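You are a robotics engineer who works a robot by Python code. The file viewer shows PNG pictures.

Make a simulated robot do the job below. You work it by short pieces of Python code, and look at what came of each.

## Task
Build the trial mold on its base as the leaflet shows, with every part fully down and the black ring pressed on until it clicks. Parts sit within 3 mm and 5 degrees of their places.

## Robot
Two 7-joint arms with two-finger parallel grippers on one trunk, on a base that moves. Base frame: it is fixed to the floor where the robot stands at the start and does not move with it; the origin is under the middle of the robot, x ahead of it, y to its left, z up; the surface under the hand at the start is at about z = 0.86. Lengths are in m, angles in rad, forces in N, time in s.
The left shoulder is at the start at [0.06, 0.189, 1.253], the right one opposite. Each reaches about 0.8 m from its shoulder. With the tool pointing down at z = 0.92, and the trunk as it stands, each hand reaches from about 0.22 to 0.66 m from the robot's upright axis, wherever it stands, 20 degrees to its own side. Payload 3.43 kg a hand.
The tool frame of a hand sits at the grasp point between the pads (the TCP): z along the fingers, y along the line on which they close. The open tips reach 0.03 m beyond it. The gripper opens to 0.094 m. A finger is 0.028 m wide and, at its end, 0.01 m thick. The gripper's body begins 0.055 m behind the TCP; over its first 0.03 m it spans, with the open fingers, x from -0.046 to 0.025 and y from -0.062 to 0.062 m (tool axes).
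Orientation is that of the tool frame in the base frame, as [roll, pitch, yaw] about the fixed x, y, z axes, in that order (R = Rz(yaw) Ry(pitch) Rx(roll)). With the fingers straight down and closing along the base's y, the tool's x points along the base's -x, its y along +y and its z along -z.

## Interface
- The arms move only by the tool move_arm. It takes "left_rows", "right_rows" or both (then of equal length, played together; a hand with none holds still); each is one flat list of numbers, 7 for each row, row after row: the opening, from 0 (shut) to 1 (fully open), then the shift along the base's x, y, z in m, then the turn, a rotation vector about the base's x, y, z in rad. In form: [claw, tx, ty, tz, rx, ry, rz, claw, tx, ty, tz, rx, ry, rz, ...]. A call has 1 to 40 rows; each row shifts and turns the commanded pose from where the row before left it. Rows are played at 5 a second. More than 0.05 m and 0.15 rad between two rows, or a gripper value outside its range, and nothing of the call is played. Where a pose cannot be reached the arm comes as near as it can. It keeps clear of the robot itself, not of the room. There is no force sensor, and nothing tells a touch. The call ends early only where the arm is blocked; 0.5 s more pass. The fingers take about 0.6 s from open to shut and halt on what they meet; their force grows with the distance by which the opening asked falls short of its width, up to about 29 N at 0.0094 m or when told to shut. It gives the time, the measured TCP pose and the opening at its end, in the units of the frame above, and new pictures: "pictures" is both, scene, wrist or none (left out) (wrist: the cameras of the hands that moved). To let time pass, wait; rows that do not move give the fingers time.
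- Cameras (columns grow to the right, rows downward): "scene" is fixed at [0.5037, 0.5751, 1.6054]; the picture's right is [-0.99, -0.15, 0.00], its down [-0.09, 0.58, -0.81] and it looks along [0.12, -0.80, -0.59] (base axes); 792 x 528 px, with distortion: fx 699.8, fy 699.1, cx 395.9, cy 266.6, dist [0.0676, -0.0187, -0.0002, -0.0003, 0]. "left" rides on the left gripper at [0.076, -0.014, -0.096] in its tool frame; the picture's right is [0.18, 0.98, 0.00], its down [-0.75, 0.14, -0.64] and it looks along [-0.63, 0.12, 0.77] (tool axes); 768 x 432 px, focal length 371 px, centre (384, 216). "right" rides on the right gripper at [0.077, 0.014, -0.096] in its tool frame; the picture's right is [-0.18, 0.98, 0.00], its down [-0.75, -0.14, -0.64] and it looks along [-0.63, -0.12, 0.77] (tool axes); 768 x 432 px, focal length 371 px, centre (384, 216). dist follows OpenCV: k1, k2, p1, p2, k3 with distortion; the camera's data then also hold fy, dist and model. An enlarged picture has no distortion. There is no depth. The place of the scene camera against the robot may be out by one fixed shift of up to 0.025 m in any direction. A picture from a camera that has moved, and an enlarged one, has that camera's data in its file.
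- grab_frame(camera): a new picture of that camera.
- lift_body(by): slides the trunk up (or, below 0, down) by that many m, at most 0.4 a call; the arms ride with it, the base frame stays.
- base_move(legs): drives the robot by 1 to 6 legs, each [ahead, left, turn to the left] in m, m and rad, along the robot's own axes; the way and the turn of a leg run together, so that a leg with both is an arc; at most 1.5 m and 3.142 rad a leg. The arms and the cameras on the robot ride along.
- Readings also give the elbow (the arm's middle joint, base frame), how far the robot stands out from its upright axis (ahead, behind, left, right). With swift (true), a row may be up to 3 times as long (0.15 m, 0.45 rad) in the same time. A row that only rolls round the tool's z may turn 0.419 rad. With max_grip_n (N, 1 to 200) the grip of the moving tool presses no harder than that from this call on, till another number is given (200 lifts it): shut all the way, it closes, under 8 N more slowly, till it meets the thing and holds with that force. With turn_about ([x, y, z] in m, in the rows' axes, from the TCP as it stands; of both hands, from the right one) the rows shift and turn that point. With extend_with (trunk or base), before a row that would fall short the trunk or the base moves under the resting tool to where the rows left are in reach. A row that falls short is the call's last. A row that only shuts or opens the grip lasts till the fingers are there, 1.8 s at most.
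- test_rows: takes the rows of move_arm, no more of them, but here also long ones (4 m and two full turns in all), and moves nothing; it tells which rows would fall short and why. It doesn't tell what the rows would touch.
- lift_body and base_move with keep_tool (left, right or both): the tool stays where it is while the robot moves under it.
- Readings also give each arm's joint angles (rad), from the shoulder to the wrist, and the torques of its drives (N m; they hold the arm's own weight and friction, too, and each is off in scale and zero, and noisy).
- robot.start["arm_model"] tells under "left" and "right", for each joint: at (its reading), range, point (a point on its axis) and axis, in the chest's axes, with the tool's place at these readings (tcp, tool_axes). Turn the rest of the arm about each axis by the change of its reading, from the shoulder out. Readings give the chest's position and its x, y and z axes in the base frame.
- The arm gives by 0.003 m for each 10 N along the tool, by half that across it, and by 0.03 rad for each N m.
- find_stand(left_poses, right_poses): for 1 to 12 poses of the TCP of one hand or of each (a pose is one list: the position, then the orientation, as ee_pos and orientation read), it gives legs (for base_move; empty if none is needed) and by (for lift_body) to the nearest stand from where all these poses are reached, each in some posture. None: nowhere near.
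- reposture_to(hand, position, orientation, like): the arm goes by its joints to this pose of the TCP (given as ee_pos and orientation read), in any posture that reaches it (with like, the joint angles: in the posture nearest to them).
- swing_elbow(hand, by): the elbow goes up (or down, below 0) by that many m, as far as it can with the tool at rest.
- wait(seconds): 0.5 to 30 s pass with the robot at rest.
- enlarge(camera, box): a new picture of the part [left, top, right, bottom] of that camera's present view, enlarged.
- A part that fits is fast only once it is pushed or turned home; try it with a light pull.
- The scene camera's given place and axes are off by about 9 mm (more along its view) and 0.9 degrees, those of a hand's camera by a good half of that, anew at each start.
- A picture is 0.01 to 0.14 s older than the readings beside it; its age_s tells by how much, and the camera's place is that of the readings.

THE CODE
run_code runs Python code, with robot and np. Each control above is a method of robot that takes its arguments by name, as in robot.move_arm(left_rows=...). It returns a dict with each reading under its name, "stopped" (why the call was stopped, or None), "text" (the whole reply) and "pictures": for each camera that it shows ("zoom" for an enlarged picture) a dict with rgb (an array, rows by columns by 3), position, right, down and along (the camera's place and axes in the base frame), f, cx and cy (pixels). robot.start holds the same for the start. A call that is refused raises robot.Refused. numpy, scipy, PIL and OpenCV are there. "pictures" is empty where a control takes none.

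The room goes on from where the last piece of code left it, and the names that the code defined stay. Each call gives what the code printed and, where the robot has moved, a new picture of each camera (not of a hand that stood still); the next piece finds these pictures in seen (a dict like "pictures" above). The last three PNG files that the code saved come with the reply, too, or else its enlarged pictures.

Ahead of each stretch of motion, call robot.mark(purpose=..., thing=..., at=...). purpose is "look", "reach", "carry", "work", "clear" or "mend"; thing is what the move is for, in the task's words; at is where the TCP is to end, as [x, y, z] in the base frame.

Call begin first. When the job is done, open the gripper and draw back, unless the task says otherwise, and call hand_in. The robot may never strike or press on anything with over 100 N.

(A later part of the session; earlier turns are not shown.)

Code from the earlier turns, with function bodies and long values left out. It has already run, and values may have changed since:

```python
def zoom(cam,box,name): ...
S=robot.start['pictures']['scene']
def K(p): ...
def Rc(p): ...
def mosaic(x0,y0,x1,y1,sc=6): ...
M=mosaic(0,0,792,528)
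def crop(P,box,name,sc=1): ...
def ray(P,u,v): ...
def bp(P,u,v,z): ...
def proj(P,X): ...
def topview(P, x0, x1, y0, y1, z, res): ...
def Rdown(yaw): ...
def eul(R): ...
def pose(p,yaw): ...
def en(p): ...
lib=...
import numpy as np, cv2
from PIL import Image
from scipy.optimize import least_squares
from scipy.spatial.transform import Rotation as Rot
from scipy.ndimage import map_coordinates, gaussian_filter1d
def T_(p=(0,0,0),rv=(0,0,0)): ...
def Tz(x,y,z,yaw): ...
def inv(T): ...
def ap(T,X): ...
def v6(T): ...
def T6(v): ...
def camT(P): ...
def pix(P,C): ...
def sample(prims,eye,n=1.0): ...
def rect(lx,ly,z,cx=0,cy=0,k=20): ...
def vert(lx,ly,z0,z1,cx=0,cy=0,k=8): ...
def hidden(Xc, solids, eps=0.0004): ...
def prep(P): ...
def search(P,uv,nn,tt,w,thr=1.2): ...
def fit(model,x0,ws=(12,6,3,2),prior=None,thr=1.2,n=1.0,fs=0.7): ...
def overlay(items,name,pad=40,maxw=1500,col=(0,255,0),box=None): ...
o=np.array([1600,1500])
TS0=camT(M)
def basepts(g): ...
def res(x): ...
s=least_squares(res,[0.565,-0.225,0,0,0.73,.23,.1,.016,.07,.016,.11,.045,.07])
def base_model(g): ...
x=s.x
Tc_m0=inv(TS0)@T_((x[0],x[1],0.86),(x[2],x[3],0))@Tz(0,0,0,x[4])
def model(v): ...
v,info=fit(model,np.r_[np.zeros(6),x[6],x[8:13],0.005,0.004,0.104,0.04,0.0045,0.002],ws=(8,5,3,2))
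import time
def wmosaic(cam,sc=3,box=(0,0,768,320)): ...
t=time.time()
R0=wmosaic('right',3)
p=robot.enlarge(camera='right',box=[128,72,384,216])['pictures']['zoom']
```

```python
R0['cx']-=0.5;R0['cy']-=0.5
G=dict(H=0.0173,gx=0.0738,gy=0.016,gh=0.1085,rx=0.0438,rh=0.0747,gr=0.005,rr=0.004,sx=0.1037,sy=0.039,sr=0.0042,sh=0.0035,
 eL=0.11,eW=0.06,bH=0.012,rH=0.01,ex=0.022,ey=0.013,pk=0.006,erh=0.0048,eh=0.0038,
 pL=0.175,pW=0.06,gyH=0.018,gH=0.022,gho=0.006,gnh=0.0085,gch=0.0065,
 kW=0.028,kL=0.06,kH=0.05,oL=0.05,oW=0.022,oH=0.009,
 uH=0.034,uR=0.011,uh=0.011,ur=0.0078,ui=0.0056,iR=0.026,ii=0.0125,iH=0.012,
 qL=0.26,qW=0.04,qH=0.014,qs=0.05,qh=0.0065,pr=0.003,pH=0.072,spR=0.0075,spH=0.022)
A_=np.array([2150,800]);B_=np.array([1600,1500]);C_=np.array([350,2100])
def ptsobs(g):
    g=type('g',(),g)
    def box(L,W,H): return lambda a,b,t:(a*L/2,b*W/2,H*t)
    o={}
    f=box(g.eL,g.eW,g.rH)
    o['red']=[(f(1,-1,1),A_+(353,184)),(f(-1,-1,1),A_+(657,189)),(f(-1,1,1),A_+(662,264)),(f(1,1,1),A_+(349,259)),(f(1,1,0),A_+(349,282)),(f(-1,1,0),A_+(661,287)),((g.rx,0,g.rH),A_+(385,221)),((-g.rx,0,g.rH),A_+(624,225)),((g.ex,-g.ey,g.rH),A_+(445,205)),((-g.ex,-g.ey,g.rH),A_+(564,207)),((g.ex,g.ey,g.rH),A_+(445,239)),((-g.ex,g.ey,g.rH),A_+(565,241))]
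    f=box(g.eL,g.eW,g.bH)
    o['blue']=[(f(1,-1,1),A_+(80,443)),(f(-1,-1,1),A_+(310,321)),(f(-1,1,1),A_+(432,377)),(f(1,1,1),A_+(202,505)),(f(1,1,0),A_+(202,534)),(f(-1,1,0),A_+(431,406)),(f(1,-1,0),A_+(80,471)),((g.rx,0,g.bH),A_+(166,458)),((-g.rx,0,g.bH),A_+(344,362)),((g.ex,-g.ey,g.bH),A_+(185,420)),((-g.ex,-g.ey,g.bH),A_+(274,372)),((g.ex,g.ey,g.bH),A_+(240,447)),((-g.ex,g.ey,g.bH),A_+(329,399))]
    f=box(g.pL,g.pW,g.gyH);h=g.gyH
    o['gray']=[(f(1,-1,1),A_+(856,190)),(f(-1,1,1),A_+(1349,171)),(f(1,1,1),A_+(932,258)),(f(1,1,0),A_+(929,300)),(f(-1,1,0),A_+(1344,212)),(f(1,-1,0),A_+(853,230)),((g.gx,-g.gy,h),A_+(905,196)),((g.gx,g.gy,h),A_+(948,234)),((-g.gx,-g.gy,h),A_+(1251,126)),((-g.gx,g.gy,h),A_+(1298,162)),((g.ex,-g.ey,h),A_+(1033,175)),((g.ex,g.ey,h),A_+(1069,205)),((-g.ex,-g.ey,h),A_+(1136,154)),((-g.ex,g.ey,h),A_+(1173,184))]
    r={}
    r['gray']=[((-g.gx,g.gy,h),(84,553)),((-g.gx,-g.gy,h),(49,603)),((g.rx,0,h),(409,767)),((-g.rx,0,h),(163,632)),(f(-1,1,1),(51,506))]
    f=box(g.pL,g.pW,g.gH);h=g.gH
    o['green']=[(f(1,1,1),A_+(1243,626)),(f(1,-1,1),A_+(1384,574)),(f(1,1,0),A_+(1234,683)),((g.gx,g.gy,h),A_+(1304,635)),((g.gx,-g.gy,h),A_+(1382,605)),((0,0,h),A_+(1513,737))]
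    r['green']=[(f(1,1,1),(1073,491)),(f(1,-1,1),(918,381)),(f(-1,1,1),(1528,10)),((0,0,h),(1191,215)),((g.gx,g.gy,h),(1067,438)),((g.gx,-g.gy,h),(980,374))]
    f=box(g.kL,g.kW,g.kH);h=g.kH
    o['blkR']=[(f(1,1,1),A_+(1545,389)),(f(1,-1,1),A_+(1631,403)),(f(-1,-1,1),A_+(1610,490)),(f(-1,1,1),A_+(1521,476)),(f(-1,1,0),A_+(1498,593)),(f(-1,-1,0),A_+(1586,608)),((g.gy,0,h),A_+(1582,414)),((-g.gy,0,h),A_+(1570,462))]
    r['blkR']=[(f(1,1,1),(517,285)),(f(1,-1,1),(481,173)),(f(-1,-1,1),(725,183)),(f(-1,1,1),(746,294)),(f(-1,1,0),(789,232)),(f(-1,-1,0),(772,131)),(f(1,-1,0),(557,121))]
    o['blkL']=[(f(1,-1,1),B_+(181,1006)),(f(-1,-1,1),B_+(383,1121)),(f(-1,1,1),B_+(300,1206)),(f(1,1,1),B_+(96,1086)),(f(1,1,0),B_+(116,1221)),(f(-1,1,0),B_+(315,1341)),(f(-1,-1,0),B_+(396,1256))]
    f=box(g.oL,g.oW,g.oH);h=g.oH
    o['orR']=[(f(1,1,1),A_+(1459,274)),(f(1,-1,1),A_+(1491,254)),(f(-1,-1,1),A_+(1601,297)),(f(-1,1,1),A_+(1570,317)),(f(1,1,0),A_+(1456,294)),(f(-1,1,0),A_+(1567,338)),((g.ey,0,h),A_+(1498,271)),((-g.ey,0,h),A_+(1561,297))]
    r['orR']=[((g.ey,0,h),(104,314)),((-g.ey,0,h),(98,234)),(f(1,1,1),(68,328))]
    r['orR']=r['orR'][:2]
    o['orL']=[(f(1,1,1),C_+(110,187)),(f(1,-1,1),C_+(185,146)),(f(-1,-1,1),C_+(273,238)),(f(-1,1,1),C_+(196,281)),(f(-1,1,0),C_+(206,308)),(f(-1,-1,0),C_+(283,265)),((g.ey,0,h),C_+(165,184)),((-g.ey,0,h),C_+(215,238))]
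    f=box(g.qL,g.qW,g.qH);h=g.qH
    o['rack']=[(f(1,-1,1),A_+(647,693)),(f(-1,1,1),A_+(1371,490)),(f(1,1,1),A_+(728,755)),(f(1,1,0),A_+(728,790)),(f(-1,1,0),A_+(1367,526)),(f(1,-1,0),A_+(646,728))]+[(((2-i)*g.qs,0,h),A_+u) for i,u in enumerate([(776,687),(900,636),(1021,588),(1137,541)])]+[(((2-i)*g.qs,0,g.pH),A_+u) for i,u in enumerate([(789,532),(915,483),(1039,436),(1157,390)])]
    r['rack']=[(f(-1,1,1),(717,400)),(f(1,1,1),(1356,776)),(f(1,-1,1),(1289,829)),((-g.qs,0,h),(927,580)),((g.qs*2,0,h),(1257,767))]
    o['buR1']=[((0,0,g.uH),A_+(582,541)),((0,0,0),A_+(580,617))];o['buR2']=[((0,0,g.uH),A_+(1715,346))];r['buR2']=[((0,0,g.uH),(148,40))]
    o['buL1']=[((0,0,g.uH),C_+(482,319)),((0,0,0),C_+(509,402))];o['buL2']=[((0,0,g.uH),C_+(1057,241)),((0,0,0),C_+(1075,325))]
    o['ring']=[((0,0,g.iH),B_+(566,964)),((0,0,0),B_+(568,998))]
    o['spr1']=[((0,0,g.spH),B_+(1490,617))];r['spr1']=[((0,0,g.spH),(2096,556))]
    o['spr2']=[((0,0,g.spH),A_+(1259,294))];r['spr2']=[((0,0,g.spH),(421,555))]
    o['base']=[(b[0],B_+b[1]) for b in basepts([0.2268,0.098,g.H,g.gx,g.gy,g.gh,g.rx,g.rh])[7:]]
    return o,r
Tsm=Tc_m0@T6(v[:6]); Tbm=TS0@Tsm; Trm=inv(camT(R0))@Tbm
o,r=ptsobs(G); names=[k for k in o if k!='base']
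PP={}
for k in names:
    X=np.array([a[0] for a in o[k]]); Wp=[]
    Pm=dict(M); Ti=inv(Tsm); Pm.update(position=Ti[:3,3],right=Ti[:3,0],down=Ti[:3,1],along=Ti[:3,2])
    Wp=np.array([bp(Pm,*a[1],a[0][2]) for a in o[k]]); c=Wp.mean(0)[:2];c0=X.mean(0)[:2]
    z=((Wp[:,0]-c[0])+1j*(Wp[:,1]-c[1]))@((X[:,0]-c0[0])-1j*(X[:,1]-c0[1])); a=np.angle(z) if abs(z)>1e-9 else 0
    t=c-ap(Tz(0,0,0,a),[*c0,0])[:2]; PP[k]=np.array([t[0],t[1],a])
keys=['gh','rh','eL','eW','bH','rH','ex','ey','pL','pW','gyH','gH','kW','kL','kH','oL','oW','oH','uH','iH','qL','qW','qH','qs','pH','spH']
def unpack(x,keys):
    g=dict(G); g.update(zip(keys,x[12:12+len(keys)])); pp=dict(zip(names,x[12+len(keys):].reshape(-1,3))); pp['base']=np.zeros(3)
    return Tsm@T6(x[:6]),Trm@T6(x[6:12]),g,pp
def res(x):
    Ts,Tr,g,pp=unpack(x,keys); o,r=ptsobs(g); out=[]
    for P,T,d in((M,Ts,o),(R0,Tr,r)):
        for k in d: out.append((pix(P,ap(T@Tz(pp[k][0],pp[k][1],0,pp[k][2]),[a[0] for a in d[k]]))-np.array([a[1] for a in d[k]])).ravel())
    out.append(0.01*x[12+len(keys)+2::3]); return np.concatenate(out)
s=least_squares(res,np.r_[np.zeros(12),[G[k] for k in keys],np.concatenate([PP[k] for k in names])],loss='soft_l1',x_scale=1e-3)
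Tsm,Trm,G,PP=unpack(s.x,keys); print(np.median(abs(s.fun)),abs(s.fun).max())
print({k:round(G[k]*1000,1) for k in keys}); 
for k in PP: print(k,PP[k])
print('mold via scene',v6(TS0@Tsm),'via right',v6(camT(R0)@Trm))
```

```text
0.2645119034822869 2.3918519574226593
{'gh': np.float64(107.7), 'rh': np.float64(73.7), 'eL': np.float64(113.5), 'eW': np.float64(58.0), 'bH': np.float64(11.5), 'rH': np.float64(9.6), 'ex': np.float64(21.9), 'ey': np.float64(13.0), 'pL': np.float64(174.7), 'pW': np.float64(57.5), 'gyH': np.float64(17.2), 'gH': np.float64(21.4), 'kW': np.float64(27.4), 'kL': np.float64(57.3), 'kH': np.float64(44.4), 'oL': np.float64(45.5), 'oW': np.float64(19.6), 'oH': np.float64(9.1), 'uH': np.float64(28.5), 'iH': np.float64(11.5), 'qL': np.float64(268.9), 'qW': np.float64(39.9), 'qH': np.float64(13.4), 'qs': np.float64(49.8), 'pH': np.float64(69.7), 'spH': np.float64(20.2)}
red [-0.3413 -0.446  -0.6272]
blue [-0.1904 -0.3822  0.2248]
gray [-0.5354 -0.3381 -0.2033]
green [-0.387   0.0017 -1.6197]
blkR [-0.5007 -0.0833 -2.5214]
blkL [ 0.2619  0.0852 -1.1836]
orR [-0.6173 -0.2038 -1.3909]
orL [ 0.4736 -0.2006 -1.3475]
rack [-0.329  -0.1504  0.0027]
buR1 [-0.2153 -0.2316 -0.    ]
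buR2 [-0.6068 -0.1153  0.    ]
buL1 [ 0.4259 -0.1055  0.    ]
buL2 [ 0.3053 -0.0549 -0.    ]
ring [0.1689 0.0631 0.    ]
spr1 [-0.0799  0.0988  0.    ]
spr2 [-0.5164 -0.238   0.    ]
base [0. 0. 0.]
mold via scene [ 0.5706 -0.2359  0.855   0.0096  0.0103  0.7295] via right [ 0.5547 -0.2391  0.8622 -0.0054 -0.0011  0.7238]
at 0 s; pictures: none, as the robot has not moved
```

```python
lib2=r'''
Q4=[(1,1),(1,-1),(-1,1),(-1,-1)]
def plate(L,W,H,holes,bottom=False):
    pr=rect(L,W,H)+vert(L,W,0,H,k=4)+[('c',x,y,H,r,'all') for x,y,r in holes]
    if bottom: pr+=rect(L,W,0,k=8)
    return pr,[('b',(-L/2,-W/2,0),(L/2,W/2,H))]
def part(k,g,bottom=True):
    g=type('g',(),g); k=k.rstrip('0123456789')
    ej=lambda r:[(a*g.ex,b*g.ey,r) for a,b in Q4]; gd=lambda r:[(a*g.gx,b*g.gy,r) for a,b in Q4]; rt=lambda r:[(a*g.rx,0,r) for a in(1,-1)]
    if k=='red': return plate(g.eL,g.eW,g.rH,ej(g.eh)+rt(g.erh),bottom)
    if k=='blue': return plate(g.eL,g.eW,g.bH,ej(g.pk)+rt(g.brh),bottom)
    if k=='gray': return plate(g.pL,g.pW,g.gyH,ej(g.geh)+rt(g.grh)+gd(g.gho),bottom)
    if k=='green': return plate(g.pL,g.pW,g.gH,gd(g.gnh)+[(0,0,g.gch)],bottom)
    if k[:3]=='blk': return plate(g.kL,g.kW,g.kH,[(g.gy,0,g.kho),(-g.gy,0,g.kho)],bottom)
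    if k[:2]=='or': return plate(g.oL,g.oW,g.oH,[(g.ey,0,g.oh),(-g.ey,0,g.oh)],bottom)
    if k=='rack': return plate(g.qL,g.qW,g.qH,[((2-i)*g.qs,0,g.qh) for i in range(4)],False)
    if k=='pin': return [('y',0,0,g.pr,0.012,g.pl-0.004),('c',0,0,g.pl,g.pr*0.45,'all')],[('y',0,0,g.pr,0,g.pl-0.001)]
    if k[:2]=='bu':
        return [('c',0,0,g.uH,g.ui,'all'),('c',0,0,g.uH-0.0003,g.uR,'far'),('c',0,0,g.uH-g.uh,g.uR,'near'),('y',0,0,g.uR,g.uH-g.uh+0.001,g.uH-0.001),('y',0,0,g.ur,0.002,g.uH-g.uh)],[('y',0,0,g.uR,g.uH-g.uh,g.uH-0.0003),('y',0,0,g.ur,0,g.uH-g.uh)]
    if k=='ring': return [('c',0,0,g.iH,g.ii,'all'),('c',0,0,g.iH,g.iR,'all'),('c',0,0,0,g.iR,'near'),('y',0,0,g.iR,0.001,g.iH-0.001)],[('y',0,0,g.iR,0,g.iH)]
    if k=='sprue': return [('c',0,0,g.zH,g.zi,'all'),('c',0,0,g.zH-g.zh,g.zR,'near'),('y',0,0,g.zR,g.zH-g.zh+0.001,g.zH-0.003),('y',0,0,g.zr,0.002,g.zH-g.zh)],[('y',0,0,g.zR,g.zH-g.zh,g.zH-0.002),('y',0,0,g.zr,0,g.zH-g.zh)]
    if k=='spr': return [],[('y',0,0,g.spR,0,g.spH)]
    if k=='base':
        pr,so=base_model([0.2268,0.098,g.H,g.gx,g.gy,g.gh,g.rx,g.rh,g.gr,g.rr,g.sx,g.sy,g.sr,g.sh]); return pr[4:],so
'''
exec(lib2)
G.update(brh=0.0048,geh=0.0038,grh=0.0048,kho=0.0058,oh=0.0038,pl=0.064,zH=0.03,zi=0.003,zh=0.013,zR=0.0115,zr=0.006,uh=0.0095,uR=0.0105,ur=0.0075,iR=0.025,ii=0.0125)
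def place(p,z=0): return Tz(p[0],p[1],z,p[2])
names2=['red','blue','gray','green','blkR','blkL','orR','orL','rack','buR1','buR2','buL1','buL2','ring']
keys2=['gy','gh','rx','rh','gr','rr','sx','sy','sr','sh','H','eL','eW','bH','rH','ex','ey','pL','pW','gyH','gH','kW','kL','kH','oL','oW','oH','uH','iH','qL','qW','qH','qs','pk','erh','eh','brh','geh','grh','gho','gnh','gch','kho','oh','qh','uR','uh','ur','ui','iR','ii']
def unp(x):
    g=dict(G); g.update(zip(keys2,x[12:12+len(keys2)])); pp=dict(zip(names2,x[12+len(keys2):].reshape(-1,3))); pp['base']=np.zeros(3)
    return Tsm@T6(x[:6]),Trm@T6(x[6:12]),g,pp
def model(x):
    Ts,Tr,g,pp=unp(x); out=[]
    for P,T,ks in((M,Ts,names2+['base']),(R0,Tr,['gray','green','blkR','orR','rack','buR2'])):
        for k in ks:
            pr,so=part(k,g); U=T@place(pp[k]); out.append((P,U,pr,[(U,q) for q in so]))
    return out
x0=np.r_[np.zeros(12),[G[k] for k in keys2],np.concatenate([PP[k] for k in names2])]
t=time.time()
x,info=fit(model,x0,ws=(6,3,2),prior=lambda x:(x-x0)*30)
print(time.time()-t,info['n'],info['med'],info['inl'])
im=overlay(model(x),'a.png',box=(2150,850,4000,1750),maxw=1900)
im=overlay(model(x),'b.png',box=(400,1550,3150,2900),maxw=2000)
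Tsm,Trm,G,pp=unp(x); PP.update(pp)
print({k:round(float(G[k])*1000,2) for k in keys2})
```

```text
118.18194913864136 4291 0.15410855991970956 0.9704031694243767
{'gy': 15.96, 'gh': 108.52, 'rx': 43.87, 'rh': 74.89, 'gr': 4.95, 'rr': 3.93, 'sx': 103.73, 'sy': 38.92, 'sr': 4.29, 'sh': 3.3, 'H': 17.6, 'eL': 113.62, 'eW': 57.8, 'bH': 11.8, 'rH': 9.81, 'ex': 21.94, 'ey': 12.97, 'pL': 175.24, 'pW': 57.68, 'gyH': 17.78, 'gH': 21.57, 'kW': 27.59, 'kL': 57.42, 'kH': 44.6, 'oL': 45.62, 'oW': 19.81, 'oH': 9.55, 'uH': 29.64, 'iH': 11.74, 'qL': 269.33, 'qW': 39.9, 'qH': 13.75, 'qs': 49.87, 'pk': 6.29, 'erh': 4.33, 'eh': 3.62, 'brh': 4.37, 'geh': 3.71, 'grh': 4.42, 'gho': 5.45, 'gnh': 8.8, 'gch': 6.63, 'kho': 5.63, 'oh': 3.62, 'qh': 6.42, 'uR': 10.87, 'uh': 9.05, 'ur': 7.86, 'ui': 5.51, 'iR': 25.67, 'ii': 13.06}
at 0 s; pictures: a.png, b.png
```

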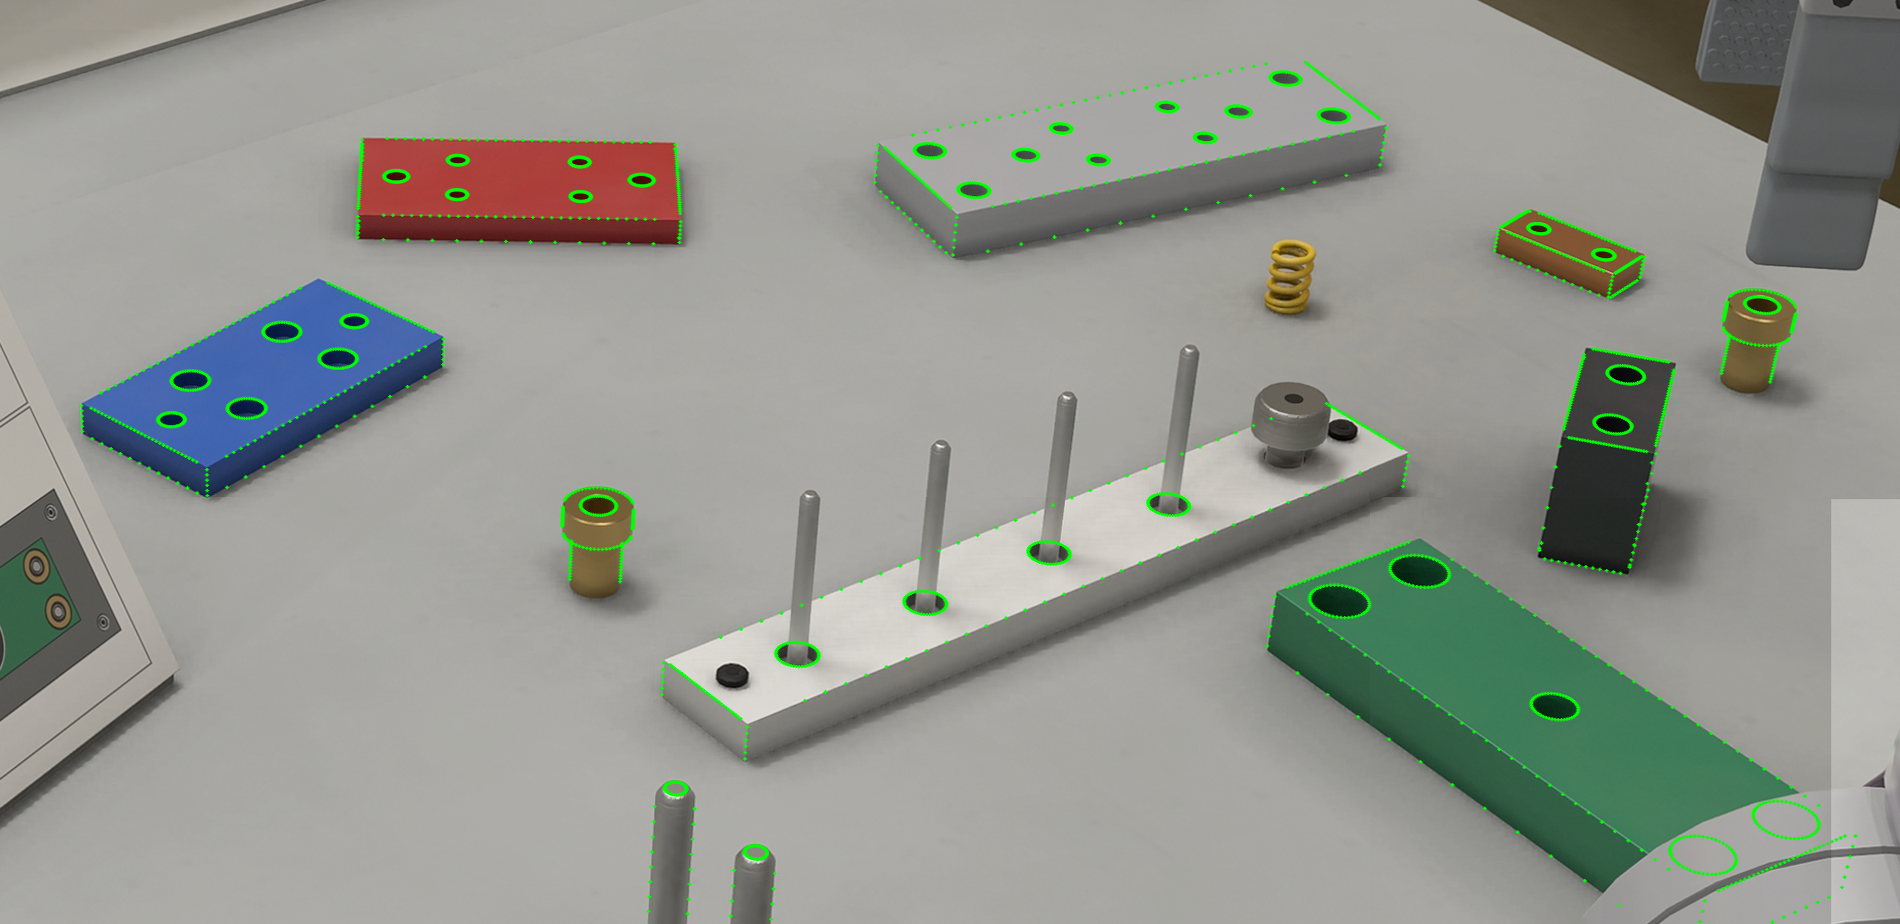

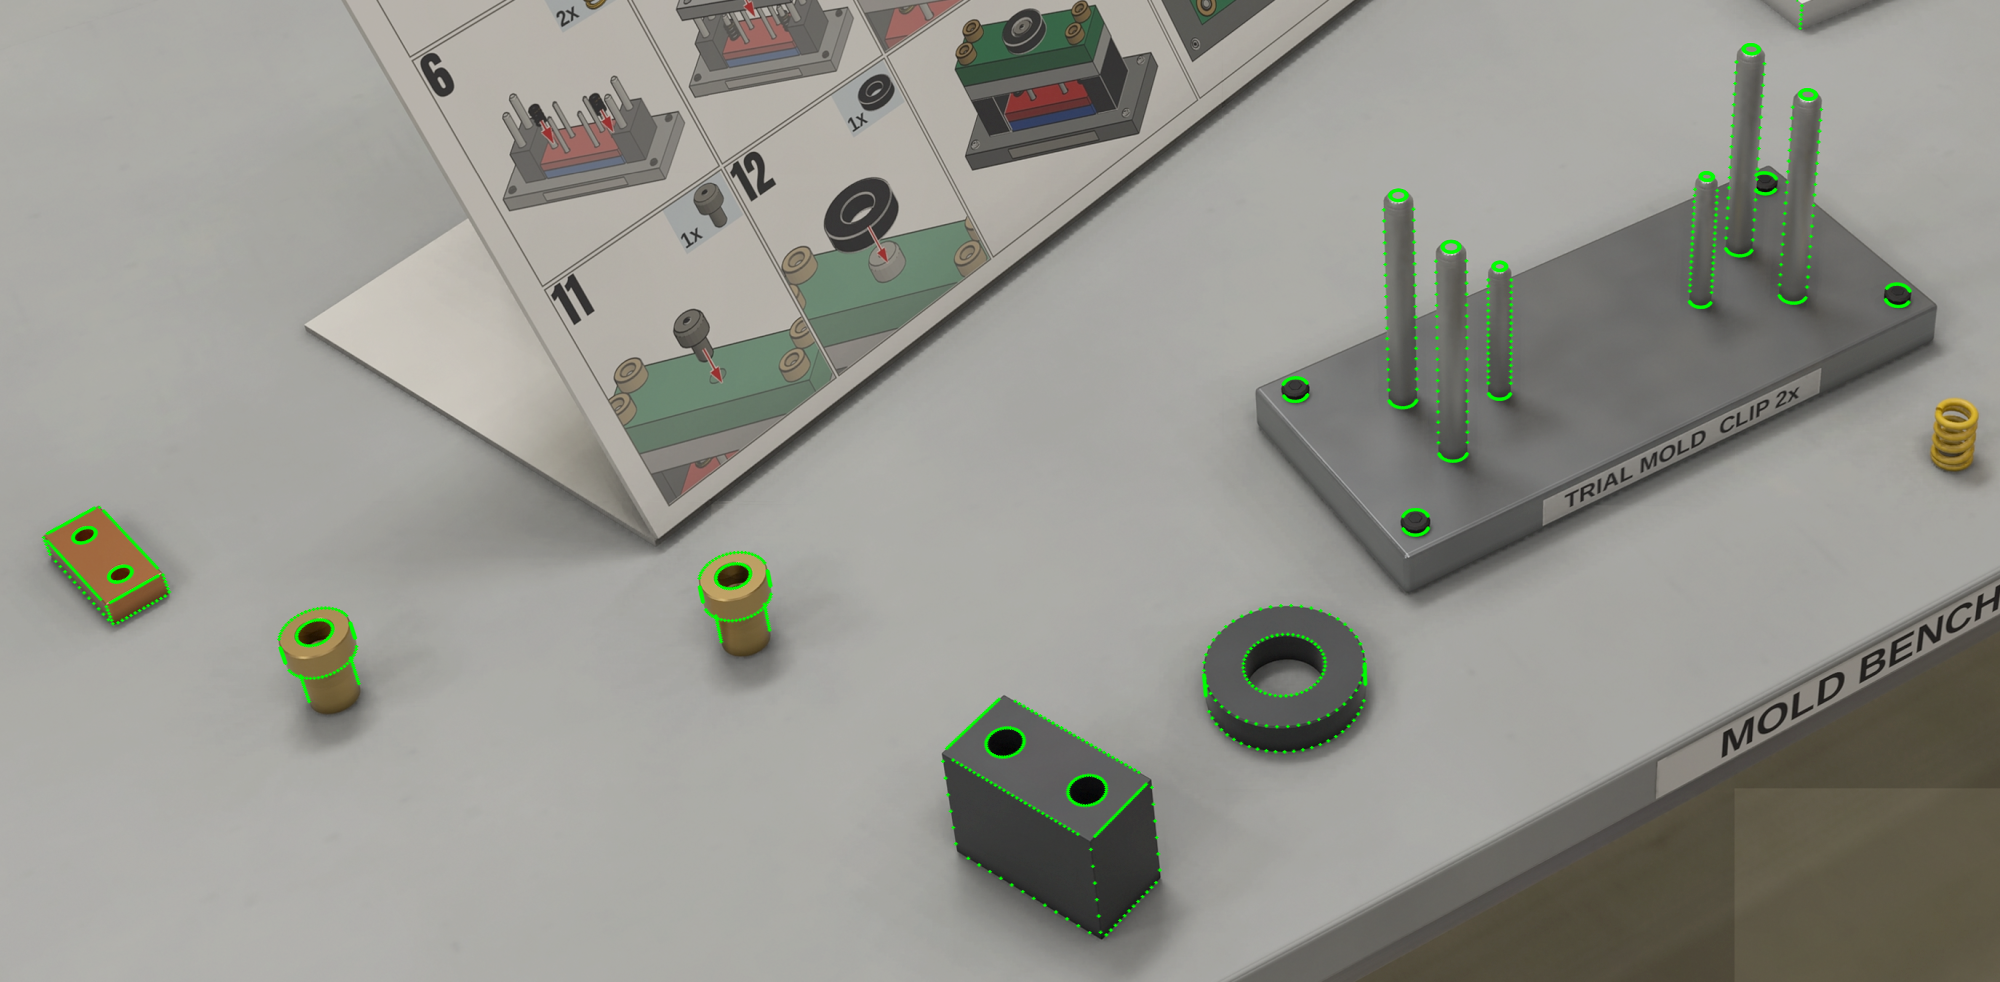

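```python
sc=74/73.8
for T in (Tsm,Trm): T[:3,3]*=sc
for k in PP: PP[k]=PP[k]*[sc,sc,1]
G.update(gx=.074,gy=.016,rx=.044,ex=.022,ey=.013,qs=.05,qL=.27,qW=.04,qH=.014,H=.018,gh=.109,rh=.0752,gr=.005,rr=.004,sx=.104,sy=.039,sr=.0043,sh=.0033,eL=.114,eW=.058,bH=.012,rH=.01,pL=.176,pW=.058,gyH=.018,gH=.022,kW=.028,kL=.058,kH=.045,oL=.046,oW=.02,oH=.0097,uH=.03,iH=.012,
 pk=.0064,erh=.0045,eh=.0037,brh=.0045,geh=.0037,grh=.0045,gho=.0055,gnh=.0089,gch=.0067,kho=.0057,oh=.0037,qh=.0065,uR=.011,uh=.009,ur=.008,ui=.0056,iR=.026,ii=.0131)
def Pw(P,T):
    Q={k:v for k,v in P.items()}; Ti=inv(T); Q.update(position=Ti[:3,3],right=Ti[:3,0],down=Ti[:3,1],along=Ti[:3,2]); return Q
SW=Pw(M,Tsm)
print('scene cam in mold frame',SW['position'])
print('edge',bp(SW,1600+1795,1500+703,0),bp(SW,1600+480,1500+1398,0))
# leaflet corners
lu=cv2.undistortPoints(np.float32([[111,199],[317,101],[386,251],[217,380],[135,333]]).reshape(-1,1,2),K(S),S['dist'],P=K(M)).reshape(-1,2)
b1=bp(SW,*lu[3],0);b2=bp(SW,*lu[2],0);print('leaf bottom',b1,b2,bp(SW,*lu[4],0))
d=(b2-b1)/np.linalg.norm(b2-b1)
for u,b in((lu[0],b1),(lu[1],b2)):
    r_=ray(SW,*u); t=(b-SW['position'])@d/(r_@d); print('leaf top',SW['position']+t*r_)
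AM=robot.start['arm_model']
def fk(h,q):
    m=AM[h]; T=np.eye(4); pts=[]
    for i in range(7):
        p=np.array(m['point'][i]); a=np.array(m['axis'][i]); a=a/np.linalg.norm(a)
        pts.append(ap(T,p)); R=T_((0,0,0),a*(q[i]-m['at'][i])); T=T@T_(p)@R@T_(-p)
    U=np.eye(4); U[:3,:3]=np.array(m['tool_axes']).T; U[:3,3]=m['tcp']
    return T@U,np.array(pts)
# planar reach with the tool down
rg=np.array(AM['left']['range']); out=[]
for q2 in np.linspace(*rg[1],40):
  for q3 in np.linspace(*rg[2],25):
    for q4 in np.linspace(*rg[3],40):
        q6=np.pi-q2-q3-q4
        if rg[5][0]<q6<rg[5][1]:
            a1=np.arctan2(.031,.1557)+q2-.19757; a2=np.arctan2(.1208,.1086)+q2+q3-.62448; a3=np.arctan2(.1526,-.226)+q2+q3+q4-2.67629
            out.append((.1588*np.sin(a1)+.1624*np.sin(a2)+.2727*np.sin(a3),.1588*np.cos(a1)+.1624*np.cos(a2)+.2727*np.cos(a3)-.205))
out=np.array(out)
for z in np.arange(-0.5,-0.05,0.04):
    m=abs(out[:,1]-z)<0.008; print('tcp below shoulder %.2f'%z,out[m,0].min().round(3),out[m,0].max().round(3))
```

```text
scene cam in mold frame [0.4889 0.6581 0.7483]
edge [-0.1391  0.15    0.    ] [0.2423 0.1491 0.    ]
leaf bottom [ 0.3109 -0.1178  0.    ] [-0.0783 -0.2629  0.    ] [ 0.3805 -0.2914  0.    ]
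leaf top [ 0.3635 -0.2588  0.2589]
leaf top [-0.0274 -0.3994  0.261 ]
tcp below shoulder -0.50 -0.343 0.519
tcp below shoulder -0.46 -0.354 0.536
tcp below shoulder -0.42 -0.362 0.551
tcp below shoulder -0.38 -0.366 0.558
tcp below shoulder -0.34 -0.364 0.561
tcp below shoulder -0.30 -0.356 0.56
tcp below shoulder -0.26 -0.12 0.555
tcp below shoulder -0.22 -0.099 0.541
tcp below shoulder -0.18 -0.08 0.523
tcp below shoulder -0.14 0.148 0.498
tcp below shoulder -0.10 0.173 0.462
tcp below shoulder -0.06 0.178 0.417
at 0 s; pictures: none, as the robot has not moved
```

```python
Tbm=Tz(0.558,-0.238,0.86,0.726)   # mold frame in base frame (first guess)
def stand_of(r):
    if r['legs'] is None: return None
    T=np.eye(4)
    for a,b,c in r['legs']: T=T@Tz(a,b,0,c)
    U=inv(Tbm)@T; return np.round([U[0,3],U[1,3],np.degrees(np.arctan2(U[1,0],U[0,0]))+90,r['by']],3)
r=robot.find_stand(left_poses=[pose([0.7,0.9,0.895],0.8)]); print(r['text'])
def mp(x,y,z,yaw=0): return pose(ap(Tbm,[x,y,z]),yaw+0.726)
for h,p in [('right',(-0.3,-0.45)),('right',(-0.3,-0.5)),('right',(-0.3,-0.53)),('right',(-0.3,-0.56)),('right',(0,-0.5)),('left',(0,-0.45)),('left',(0,-0.5))]:
    r=robot.find_stand(**{h+'_poses':[mp(*p,0.035,-1.5)]}); print(h,p,stand_of(r))
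for y in(-0.2,-0.25,-0.3,-0.35,-0.4,-0.45):
    r=robot.find_stand(left_poses=[mp(0.15,y,0.035,-1.5)],right_poses=[mp(-0.25,y,0.035,-1.5)]); print('both',y,stand_of(r))
```

```text
legs: [[0.375, 0.375, 0.0]]
by: 0.0
right (-0.3, -0.45) [-0.184  0.181 33.392 -0.1  ]
right (-0.3, -0.5) [-0.184  0.181 33.392 -0.1  ]
right (-0.3, -0.53) None
right (-0.3, -0.56) None
right (0, -0.5) [ 0.133  0.2   48.403  0.   ]
left (0, -0.45) [ -0.234   0.125 -11.585   0.   ]
left (0, -0.5) [ -0.234   0.125 -11.585   0.   ]
both -0.2 [-0.078  0.187 33.392  0.   ]
both -0.25 [-0.078  0.187 18.38   0.   ]
both -0.3 [-0.128  0.131 18.38   0.   ]
both -0.35 [ -0.128   0.131 -11.585   0.   ]
both -0.4 [ -0.128   0.131 -11.585   0.   ]
both -0.45 None
at 0 s; pictures: scene
```

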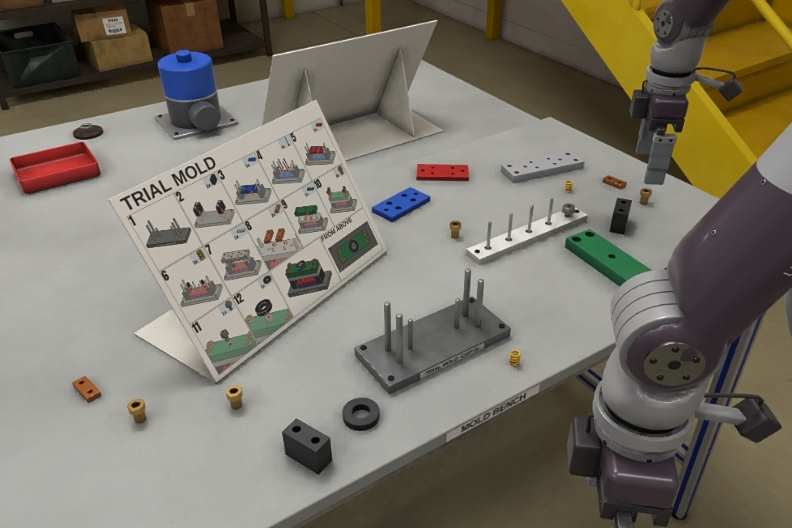

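```python
LOG=[]
def upd(r):
    global ST
    ST=r; LOG.append({k:v for k,v in r.items() if k not in('pictures','arm_model','text')}); return r
def tcpT(h,r=None):
    r=r or ST; T=np.eye(4); T[:3,:3]=Rot.from_euler('xyz',r[h+'_orientation']).as_matrix(); T[:3,3]=r[h+'_ee_pos']; return T
upd(robot.start)
def leg_to(x,y,phi):
    Tt=Tbm@Tz(x,y,0,np.radians(phi)-np.pi/2)
    c=ST['chest position']; ax=ST['chest axes'][0]; Tc=Tz(c[0],c[1],Tt[2,3],np.arctan2(ax[1],ax[0]))
    D=inv(Tc)@Tt; th=np.arctan2(D[1,0],D[0,0])
    V=np.array([[np.sin(th)/th,-(1-np.cos(th))/th],[(1-np.cos(th))/th,np.sin(th)/th]]) if abs(th)>1e-6 else np.eye(2)
    return [*map(float,np.linalg.solve(V,D[:2,3])),float(th)]
leg=leg_to(-0.174,0.232,33); print(leg)
robot.mark(purpose='reach',thing='black spacer block',at=ap(Tbm,[0.184,0.03,0.226]).tolist())
r=upd(robot.base_move(legs=[leg])); print(r['text'])
```

```text
[0.2959962434971364, -0.14136610029120328, -0.26883767363676786]
time: 2.6
left_ee_pos: [0.6752, -0.0898, 1.0854]
left_orientation: [3.141, -0.002, 2.877]
left_finger_gap: 0.0941
left_joint angles: [0.016, 0.197, 0.426, 2.051, -0.002, 0.468, -0.014]
left_joint torques: [-0.25, -7.45, -7.08, -3.04, 0.13, 0.0, -0.01]
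left_elbow: [0.5253, -0.0526, 1.5151]
right_ee_pos: [0.373, -0.7261, 1.0868]
right_orientation: [3.138, -0.003, 2.879]
right_finger_gap: 0.0941
right_joint angles: [1.051, 0.346, 0.351, 1.874, -0.002, 0.572, -1.049]
right_joint torques: [0.08, -15.45, -7.63, -2.7, -0.07, 0.04, -0.09]
right_elbow: [0.328, -0.5564, 1.4998]
trunk travel left (down, up): [-0.825, 0.165]
robot x, y, heading: [0.2749, -0.1839, -0.266]
stands out: [0.413, 0.25, 0.255, 0.563]
chest position: [0.2738, -0.1835, 1.2531]
chest axes: [[0.9654, -0.2608, -0.0017], [0.2608, 0.9654, 0.0014], [0.0013, -0.0018, 1.0]]
at 3 s; pictures: scene, right, left
```

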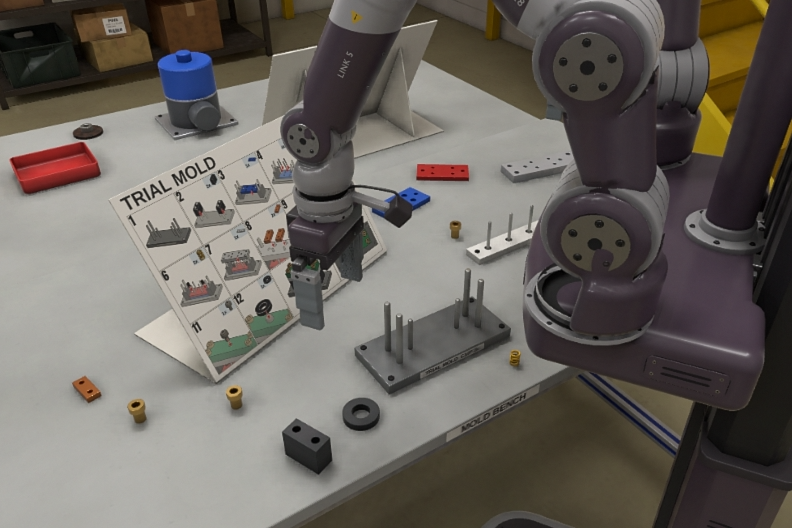

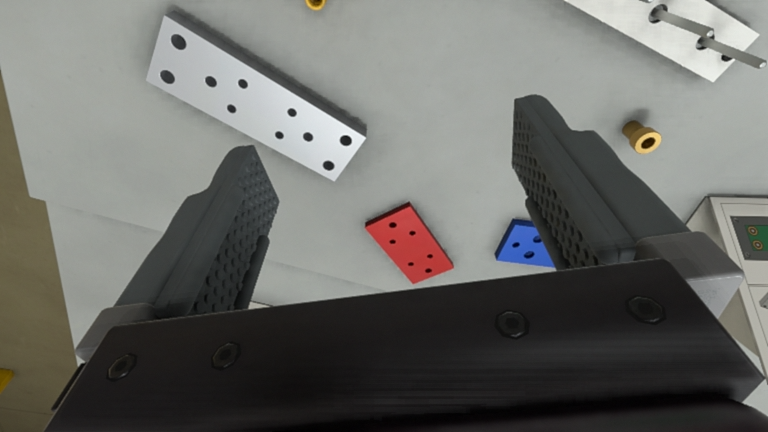

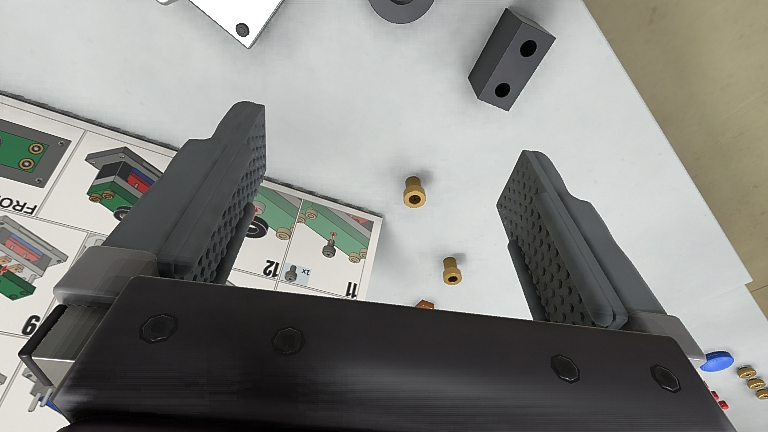

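```python
_wm=wmosaic
def wmosaic(cam,sc=3,box=(0,0,768,320)):
    P=_wm(cam,sc,box); P['cx']-=0.5;P['cy']-=0.5; P['tool']=tcpT(cam); P['gap']=ST[cam+'_finger_gap']; return P
R0['tool']=tcpT('right',robot.start); R0['gap']=0.0941
L1=wmosaic('left'); R1=wmosaic('right')
X0={'left':inv(L1['tool'])@camT(L1),'right':inv(R1['tool'])@camT(R1)}
print(v6(X0['left']),v6(X0['right']),v6(inv(R0['tool'])@camT(R0)))
def handsolids(gap,m=0.002):
    s=[('b',(-0.05,-0.066,-0.085),(0.027,0.066,-0.053))]
    for a in(1,-1):
        for (z0,z1,t,w) in((0.0,0.03+m,0.012,0.015),(-0.055,0.006,0.021,0.018)):
            y=sorted([a*(gap/2-m),a*(gap/2+t+m)]); s.append(('b',(-w-m,y[0],z0),(w+m,y[1],z1)))
    return s
for h,P in(('left',L1),('right',R1)):
    T=inv(X0[h]); pr=[]
    for a in(1,-1):
        y=a*0.047; pr+=[('s',(-.014,y,.03),(.014,y,.03)),('s',(.014,y,.03),(.014,y,-.03)),('s',(-.014,y,.03),(-.014,y,-.03))]
    Tw=inv(camT(P))@Tbm
    it=[(P,T,pr,[])]+[(P,Tw@place(PP[k]),part(k,G)[0],[(T,s) for s in handsolids(0.094)]+[(Tw@place(PP[k]),s) for s in part(k,G)[1]]) for k in PP if k[:3]!='spr']
    overlay(it,h+'.png',box=(0,0,2304,960),maxw=2000)
```

```text
[ 0.0748 -0.0157 -0.0963 -0.581  -0.4812  1.3259] [ 0.0761  0.0128 -0.0966 -0.5044 -0.6081  1.6767] [ 0.0758  0.0113 -0.0968 -0.5089 -0.6096  1.6744]
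at 3 s; pictures: left.png, right.png
```

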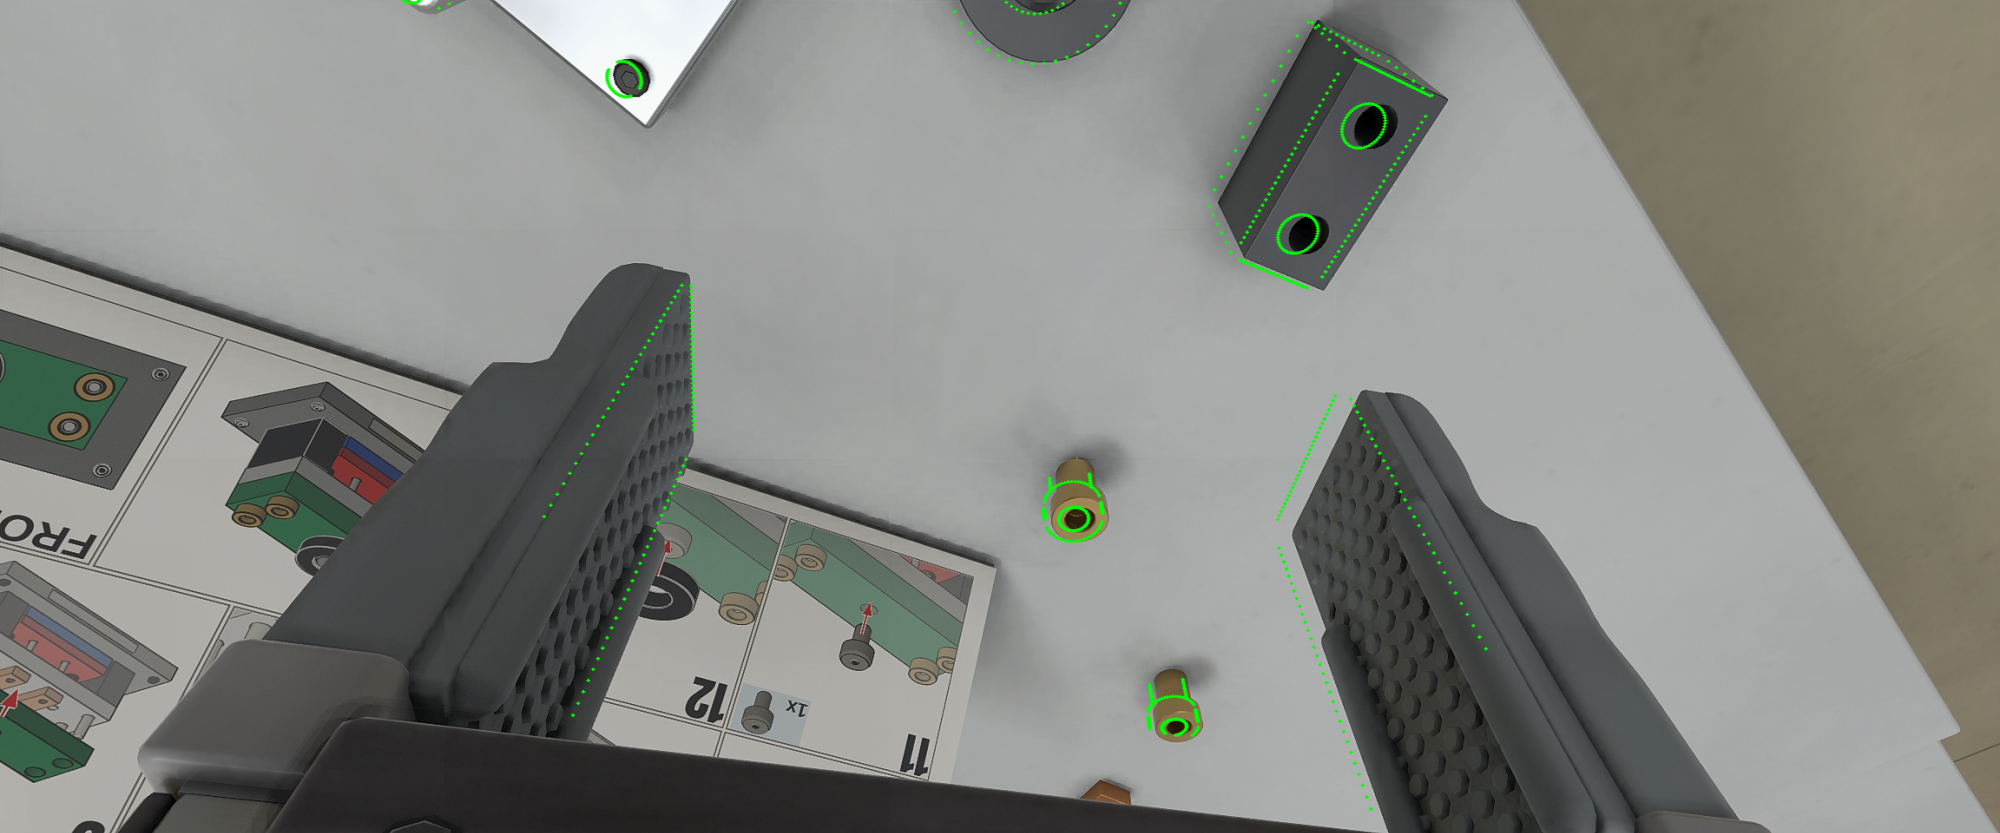

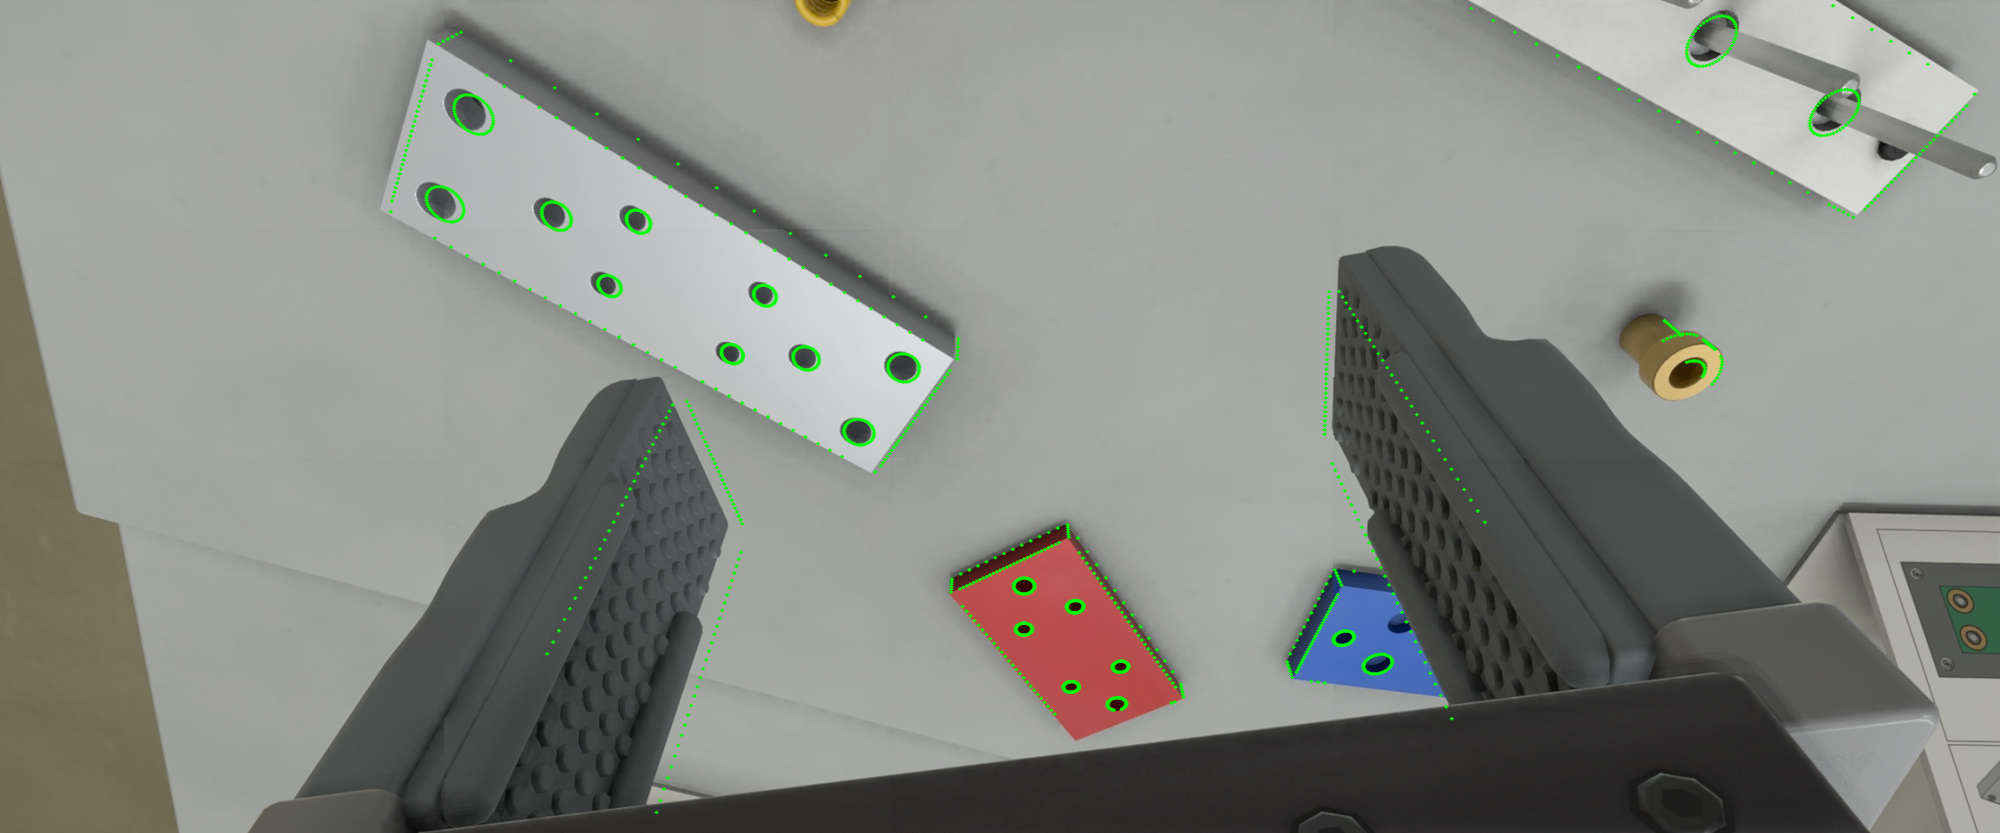

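```python
L0s=robot.start['pictures']['left']
print(v6(inv(camT(L0s))@camT(R0))); print(v6(inv(camT(L1))@camT(R1)))
print(v6(inv(tcpT('left',robot.start))@tcpT('right',robot.start))); print(v6(inv(L1['tool'])@R1['tool']))
print(v6(inv(tcpT('left',robot.start))@camT(L0s)))
OBJ={k:place(PP[k]) for k in PP}      # current poses in the mold frame
HE={h:X0[h].copy() for h in X0}
def world_items(P,Tcw,keys,extra=[],objs=None,bottom=False):
    objs=objs or OBJ
    so=[(Tcw@objs[k],s) for k in objs for s in part(k,G)[1]]+extra
    return [(P,Tcw@objs[k],part(k,G,bottom)[0],so) for k in keys if part(k,G)[0]]
def inview(P,Tcw,keys):
    out=[];H,W=P['rgb'].shape[:2]
    for k in keys:
        pr=part(k,G)[0]
        if not pr: continue
        T=Tcw@OBJ[k]; X,_,_=sample(pr,inv(T)[:3,3],0.5); C=ap(T,X); u=pix(P,C)
        if ((C[:,2]>0.02)&(u[:,0]>0)&(u[:,0]<W)&(u[:,1]>0)&(u[:,1]<H)).sum()>5: out.append(k)
    return out
def fitcam(P,Tcw,keys=None,ws=(20,10,5,3,2),extra=[]):
    keys=inview(P,Tcw,keys or list(OBJ))
    hs=[(inv(HE[P['cam']]),s) for s in handsolids(P['gap'])]+extra
    model=lambda x:world_items(P,T6(x)@Tcw,keys,hs)
    x,info=fit(model,np.zeros(6),ws=ws,prior=lambda x:x*np.r_[[100]*3,[30]*3])
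    print(keys,'dx',x,'n',info['n'],'med %.2f inl %.2f'%(info['med'],info['inl']),'sd',info['sd'])
    return T6(x)@Tcw,model(x)
t=time.time()
for h,P in(('left',L1),('right',R1)):
    P['Tcw'],it=fitcam(P,inv(camT(P))@Tbm); overlay(it,h+'.png',box=(0,0,2304,960),maxw=2000); print(v6(camT(P)@P['Tcw']))
R0['Tcw']=Trm; print(v6(camT(R0)@Trm),time.time()-t)
```

```text
[-0.6305 -0.1886 -0.1598 -0.0009 -0.2355  0.2845]
[-0.6306 -0.1873 -0.1604  0.0026 -0.2347  0.2836]
[ 0.1273 -0.6915 -0.0019  0.001   0.003   0.001 ]
[ 0.1253 -0.6932 -0.0016 -0.003   0.001  -0.002 ]
[ 0.0759 -0.0147 -0.0958 -0.5774 -0.4819  1.325 ]
['blkL', 'orL', 'buL1', 'buL2', 'ring', 'base'] dx [ 0.004   0.0022 -0.0012  0.0054 -0.0044 -0.0005] n 400 med 0.30 inl 0.97 sd [0.0004 0.0002 0.0001 0.0006 0.0011 0.0008]
[ 0.5571 -0.235   0.8631 -0.0011  0.0066  0.7235]
['red', 'blue', 'gray', 'rack', 'buR1'] dx [ 0.0013 -0.0007 -0.0029 -0.0018 -0.0052 -0.0027] n 897 med 0.42 inl 0.98 sd [0.0002 0.0001 0.0001 0.0003 0.0004 0.0002]
[ 0.5567 -0.238   0.8589 -0.0053  0.003   0.7247]
[ 0.5566 -0.2393  0.8607 -0.0066 -0.0002  0.7234] 6.666561126708984
at 3 s; pictures: left.png, right.png
```

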